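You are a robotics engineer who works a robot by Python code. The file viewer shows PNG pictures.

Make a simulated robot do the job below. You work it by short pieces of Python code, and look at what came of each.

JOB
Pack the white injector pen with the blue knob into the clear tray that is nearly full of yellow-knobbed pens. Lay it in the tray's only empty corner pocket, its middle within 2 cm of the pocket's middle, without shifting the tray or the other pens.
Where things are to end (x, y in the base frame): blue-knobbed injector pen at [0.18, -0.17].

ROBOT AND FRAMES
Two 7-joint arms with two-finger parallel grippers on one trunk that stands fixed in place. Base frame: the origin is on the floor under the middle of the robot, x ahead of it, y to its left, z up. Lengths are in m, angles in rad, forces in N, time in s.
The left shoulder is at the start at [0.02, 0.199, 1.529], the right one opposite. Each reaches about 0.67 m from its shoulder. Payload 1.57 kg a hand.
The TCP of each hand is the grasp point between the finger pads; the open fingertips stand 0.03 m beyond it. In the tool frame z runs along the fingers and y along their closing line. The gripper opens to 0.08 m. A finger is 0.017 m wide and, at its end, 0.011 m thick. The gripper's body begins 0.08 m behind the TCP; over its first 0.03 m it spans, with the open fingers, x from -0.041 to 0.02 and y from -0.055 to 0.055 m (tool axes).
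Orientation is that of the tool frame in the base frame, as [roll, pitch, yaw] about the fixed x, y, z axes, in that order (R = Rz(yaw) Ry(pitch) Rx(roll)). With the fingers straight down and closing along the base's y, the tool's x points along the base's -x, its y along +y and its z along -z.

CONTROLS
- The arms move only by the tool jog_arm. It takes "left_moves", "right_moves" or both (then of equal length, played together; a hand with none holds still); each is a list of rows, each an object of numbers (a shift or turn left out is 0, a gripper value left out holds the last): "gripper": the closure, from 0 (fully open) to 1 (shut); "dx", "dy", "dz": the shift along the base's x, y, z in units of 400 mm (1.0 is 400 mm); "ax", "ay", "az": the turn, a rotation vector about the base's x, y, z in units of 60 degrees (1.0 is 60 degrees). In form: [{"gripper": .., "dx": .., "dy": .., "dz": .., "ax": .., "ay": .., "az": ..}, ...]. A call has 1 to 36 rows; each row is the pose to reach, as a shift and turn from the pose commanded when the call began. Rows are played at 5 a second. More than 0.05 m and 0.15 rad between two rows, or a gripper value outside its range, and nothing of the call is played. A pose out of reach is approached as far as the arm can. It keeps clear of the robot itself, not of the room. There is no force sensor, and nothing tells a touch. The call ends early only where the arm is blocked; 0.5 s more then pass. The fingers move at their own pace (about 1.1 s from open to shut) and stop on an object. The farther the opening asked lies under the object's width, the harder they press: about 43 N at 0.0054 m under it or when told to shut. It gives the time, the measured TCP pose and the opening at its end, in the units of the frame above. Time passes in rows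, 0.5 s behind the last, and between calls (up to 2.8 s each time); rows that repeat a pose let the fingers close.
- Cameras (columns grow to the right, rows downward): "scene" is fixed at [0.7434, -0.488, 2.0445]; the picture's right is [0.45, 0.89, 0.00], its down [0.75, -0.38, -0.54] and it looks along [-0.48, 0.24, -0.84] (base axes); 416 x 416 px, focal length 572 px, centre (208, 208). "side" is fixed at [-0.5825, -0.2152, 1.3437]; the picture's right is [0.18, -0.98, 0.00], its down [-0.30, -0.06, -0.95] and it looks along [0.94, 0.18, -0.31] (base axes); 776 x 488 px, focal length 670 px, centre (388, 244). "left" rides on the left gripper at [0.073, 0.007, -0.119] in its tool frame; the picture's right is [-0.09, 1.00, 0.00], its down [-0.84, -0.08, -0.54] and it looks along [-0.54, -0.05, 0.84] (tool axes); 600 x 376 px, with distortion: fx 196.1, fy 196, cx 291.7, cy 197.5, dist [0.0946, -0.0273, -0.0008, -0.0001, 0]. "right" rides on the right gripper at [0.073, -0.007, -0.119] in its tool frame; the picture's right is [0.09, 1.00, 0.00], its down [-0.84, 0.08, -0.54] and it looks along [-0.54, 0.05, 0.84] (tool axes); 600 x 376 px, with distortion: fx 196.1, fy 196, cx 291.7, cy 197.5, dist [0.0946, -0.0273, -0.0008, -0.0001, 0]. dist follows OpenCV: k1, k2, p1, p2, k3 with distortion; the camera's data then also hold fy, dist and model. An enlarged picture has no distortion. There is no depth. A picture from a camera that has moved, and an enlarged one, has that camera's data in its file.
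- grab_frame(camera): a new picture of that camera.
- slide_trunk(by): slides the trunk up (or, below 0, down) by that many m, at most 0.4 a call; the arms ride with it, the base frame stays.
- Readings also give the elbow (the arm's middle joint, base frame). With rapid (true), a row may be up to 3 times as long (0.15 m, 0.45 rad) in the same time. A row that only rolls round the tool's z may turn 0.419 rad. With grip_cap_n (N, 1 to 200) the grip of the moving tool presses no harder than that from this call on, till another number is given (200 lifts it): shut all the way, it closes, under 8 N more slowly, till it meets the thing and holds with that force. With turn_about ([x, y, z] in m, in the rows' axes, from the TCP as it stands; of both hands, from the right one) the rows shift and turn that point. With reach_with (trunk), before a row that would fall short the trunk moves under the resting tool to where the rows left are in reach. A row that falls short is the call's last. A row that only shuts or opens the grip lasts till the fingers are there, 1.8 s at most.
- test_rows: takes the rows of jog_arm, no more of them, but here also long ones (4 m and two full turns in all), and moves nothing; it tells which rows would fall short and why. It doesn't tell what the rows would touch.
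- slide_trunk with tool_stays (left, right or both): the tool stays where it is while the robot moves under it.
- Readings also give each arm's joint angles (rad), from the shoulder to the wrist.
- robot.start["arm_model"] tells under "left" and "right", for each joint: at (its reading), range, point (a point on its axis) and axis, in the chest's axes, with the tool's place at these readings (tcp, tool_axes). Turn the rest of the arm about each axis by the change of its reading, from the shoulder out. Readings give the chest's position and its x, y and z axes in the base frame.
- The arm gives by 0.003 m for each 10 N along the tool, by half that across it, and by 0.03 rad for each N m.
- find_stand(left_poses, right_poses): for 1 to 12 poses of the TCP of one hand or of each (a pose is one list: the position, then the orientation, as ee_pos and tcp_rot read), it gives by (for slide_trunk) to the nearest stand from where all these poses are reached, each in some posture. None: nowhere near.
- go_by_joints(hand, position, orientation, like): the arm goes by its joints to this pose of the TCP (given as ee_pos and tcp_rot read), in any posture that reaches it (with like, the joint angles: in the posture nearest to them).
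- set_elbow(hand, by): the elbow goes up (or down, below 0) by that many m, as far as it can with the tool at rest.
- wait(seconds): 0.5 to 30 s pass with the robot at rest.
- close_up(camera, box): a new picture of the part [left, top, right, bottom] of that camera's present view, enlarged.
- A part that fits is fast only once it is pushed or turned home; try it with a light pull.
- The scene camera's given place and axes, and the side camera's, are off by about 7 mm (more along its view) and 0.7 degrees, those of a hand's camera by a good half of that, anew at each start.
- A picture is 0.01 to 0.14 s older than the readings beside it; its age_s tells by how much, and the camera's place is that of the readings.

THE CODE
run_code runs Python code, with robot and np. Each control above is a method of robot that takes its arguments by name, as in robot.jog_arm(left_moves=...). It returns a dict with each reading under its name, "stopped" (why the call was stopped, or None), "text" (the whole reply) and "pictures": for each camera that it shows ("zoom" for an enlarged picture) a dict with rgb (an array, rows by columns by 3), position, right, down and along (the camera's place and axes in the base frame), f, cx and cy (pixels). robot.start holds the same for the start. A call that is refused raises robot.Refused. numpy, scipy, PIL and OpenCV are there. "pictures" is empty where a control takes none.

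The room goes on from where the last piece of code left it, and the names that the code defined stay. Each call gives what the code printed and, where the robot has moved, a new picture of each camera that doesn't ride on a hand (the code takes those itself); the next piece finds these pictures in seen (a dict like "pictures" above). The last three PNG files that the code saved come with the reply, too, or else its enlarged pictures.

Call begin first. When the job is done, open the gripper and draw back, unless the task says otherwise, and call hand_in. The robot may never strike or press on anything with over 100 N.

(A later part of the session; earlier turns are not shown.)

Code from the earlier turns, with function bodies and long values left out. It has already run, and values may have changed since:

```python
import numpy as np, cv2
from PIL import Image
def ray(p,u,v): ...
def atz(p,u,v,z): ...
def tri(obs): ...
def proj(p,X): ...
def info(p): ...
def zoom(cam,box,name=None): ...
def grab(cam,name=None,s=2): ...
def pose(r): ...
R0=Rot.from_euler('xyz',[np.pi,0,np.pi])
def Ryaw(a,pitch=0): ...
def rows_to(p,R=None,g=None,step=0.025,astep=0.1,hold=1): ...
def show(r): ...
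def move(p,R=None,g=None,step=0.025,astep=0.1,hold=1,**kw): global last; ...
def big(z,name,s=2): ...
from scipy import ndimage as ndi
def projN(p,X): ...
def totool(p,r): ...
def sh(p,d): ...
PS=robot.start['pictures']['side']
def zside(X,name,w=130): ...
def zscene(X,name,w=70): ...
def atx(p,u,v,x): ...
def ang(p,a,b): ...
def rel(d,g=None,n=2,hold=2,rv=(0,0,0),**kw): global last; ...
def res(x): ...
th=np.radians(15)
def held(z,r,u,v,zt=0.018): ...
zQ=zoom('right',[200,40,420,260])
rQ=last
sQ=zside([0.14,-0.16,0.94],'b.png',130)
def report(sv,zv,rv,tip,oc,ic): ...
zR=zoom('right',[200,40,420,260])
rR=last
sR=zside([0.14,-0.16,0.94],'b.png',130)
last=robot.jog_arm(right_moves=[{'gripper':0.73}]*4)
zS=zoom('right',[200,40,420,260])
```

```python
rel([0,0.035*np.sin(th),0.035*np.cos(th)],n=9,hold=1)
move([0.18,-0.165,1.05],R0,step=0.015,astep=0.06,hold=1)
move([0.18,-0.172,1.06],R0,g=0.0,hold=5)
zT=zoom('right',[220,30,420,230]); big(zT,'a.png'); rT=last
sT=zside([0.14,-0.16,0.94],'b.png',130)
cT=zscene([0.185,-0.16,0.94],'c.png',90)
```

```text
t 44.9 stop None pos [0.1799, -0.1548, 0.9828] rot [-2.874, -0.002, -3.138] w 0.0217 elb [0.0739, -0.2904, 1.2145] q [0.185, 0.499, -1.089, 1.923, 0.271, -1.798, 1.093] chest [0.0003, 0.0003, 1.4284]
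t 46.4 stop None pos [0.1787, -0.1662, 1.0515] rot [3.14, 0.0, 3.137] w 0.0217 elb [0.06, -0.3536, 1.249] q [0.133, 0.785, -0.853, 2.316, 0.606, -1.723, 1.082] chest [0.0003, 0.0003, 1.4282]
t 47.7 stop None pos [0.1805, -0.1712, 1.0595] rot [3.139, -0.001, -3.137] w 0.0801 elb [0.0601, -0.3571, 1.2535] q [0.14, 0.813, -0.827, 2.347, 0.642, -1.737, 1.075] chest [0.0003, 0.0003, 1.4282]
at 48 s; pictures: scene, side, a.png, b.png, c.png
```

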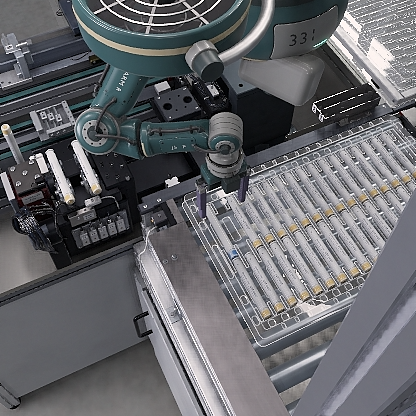

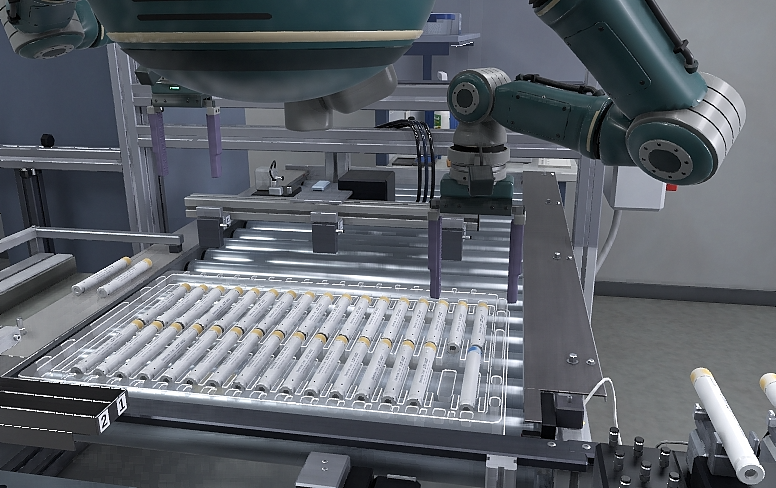

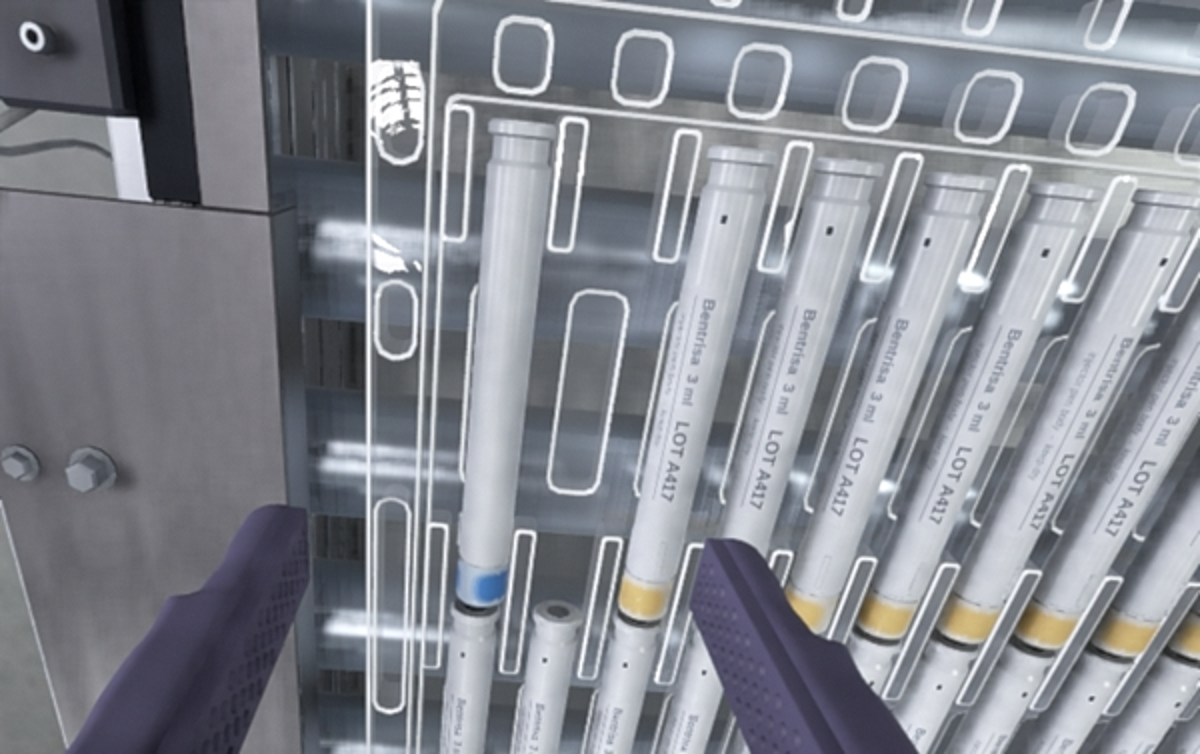

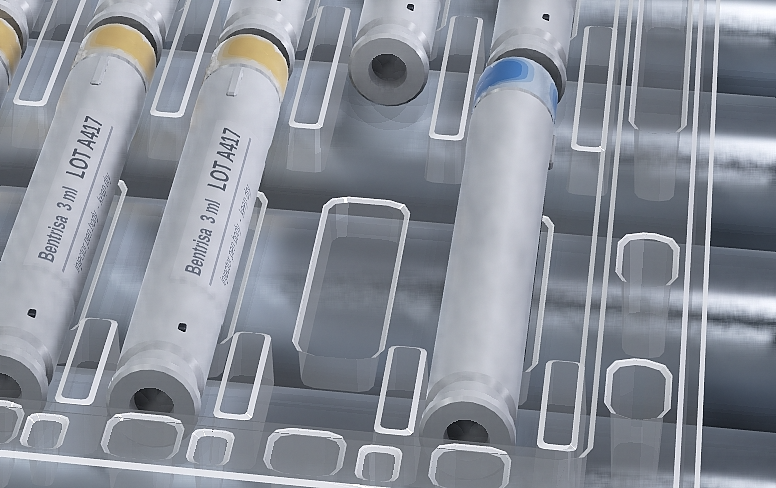

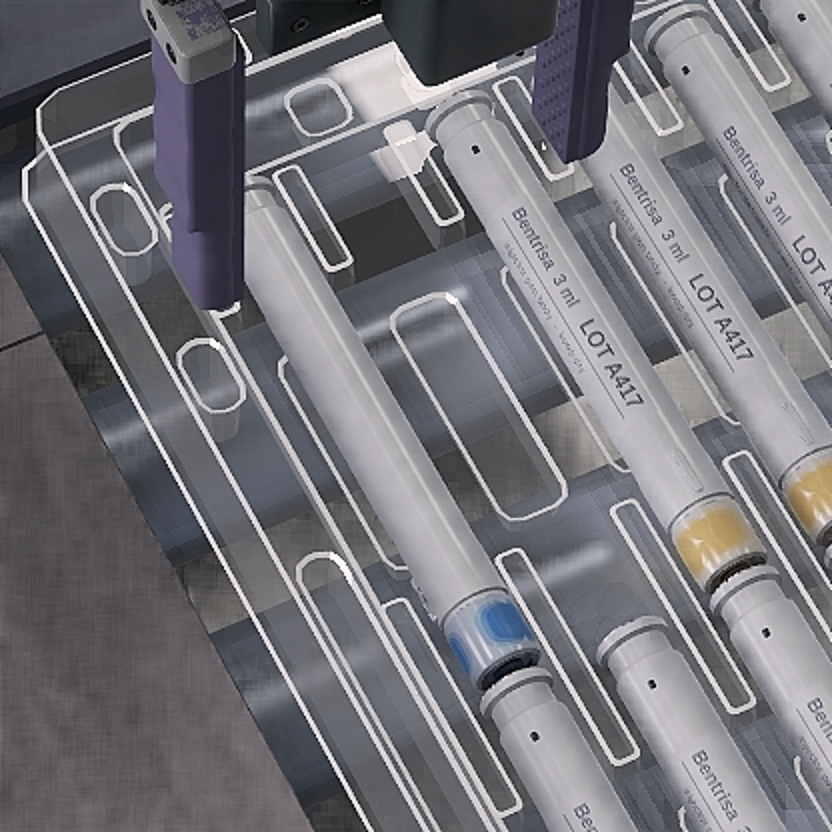

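```python
a=atz(zT,522/2,122/2,0.930); b=atz(zT,480/2,607/2,0.938); print('pen ends',a,b,'middle',(a+b)[:2]/2)
move([0.25,-0.28,1.15],R0,hold=2)
last=robot.wait(seconds=2)
zd2=zoom('side',[380,270,640,450],'a.png')
p1=grab('side'); p0=PS
d=np.abs(ndi.gaussian_filter(p1['rgb'].mean(2),1)-ndi.gaussian_filter(p0['rgb'].mean(2),1))
Image.fromarray(np.clip(d*4,0,255).astype(np.uint8)).save('b.png')
print(cv2.phaseCorrelate(p0['rgb'][275:420,60:420].mean(2),p1['rgb'][275:420,60:420].mean(2)))
```

```text
pen ends [ 0.10296748 -0.17304972  0.93      ] [ 0.25225461 -0.17148862  0.938     ] middle [ 0.17761104 -0.17226917]
t 49.7 stop None pos [0.2498, -0.2818, 1.1512] rot [3.139, -0.004, 3.137] w 0.0801 elb [0.0717, -0.416, 1.3399] q [0.304, 1.18, -0.429, 2.211, 1.215, -1.71, 0.761] chest [0.0003, 0.0003, 1.4282]
((-0.04024074825400703, -0.045493311615544485), 0.9415144549492084)
at 52 s; pictures: scene, side, a.png, b.png
```

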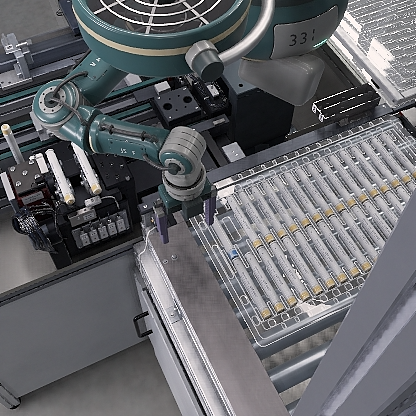

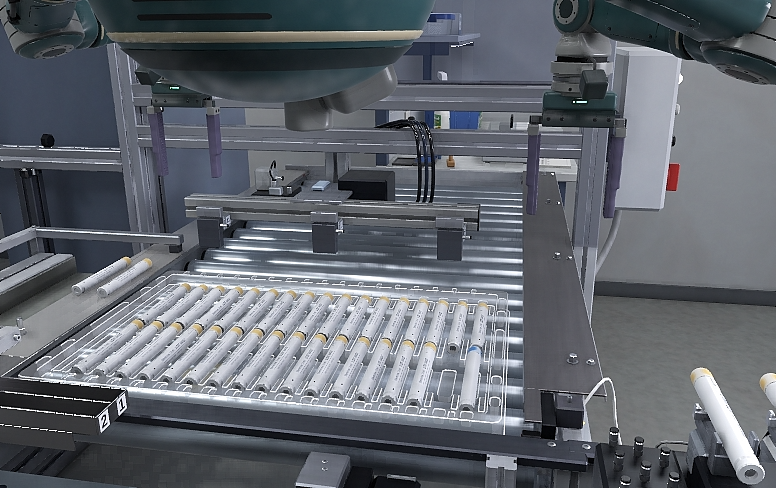

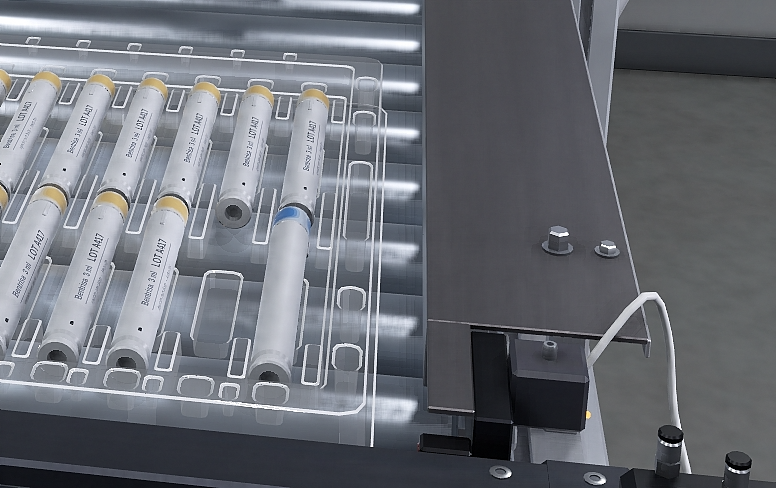

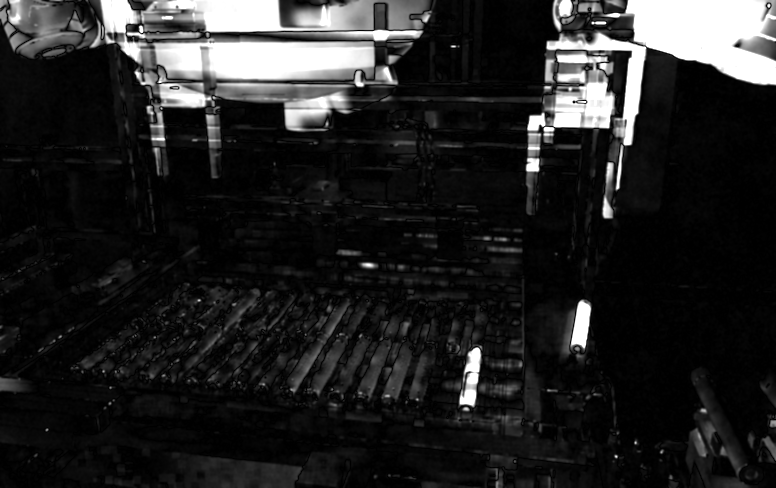

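Request:
hand_in()

```text
Handed in.
```

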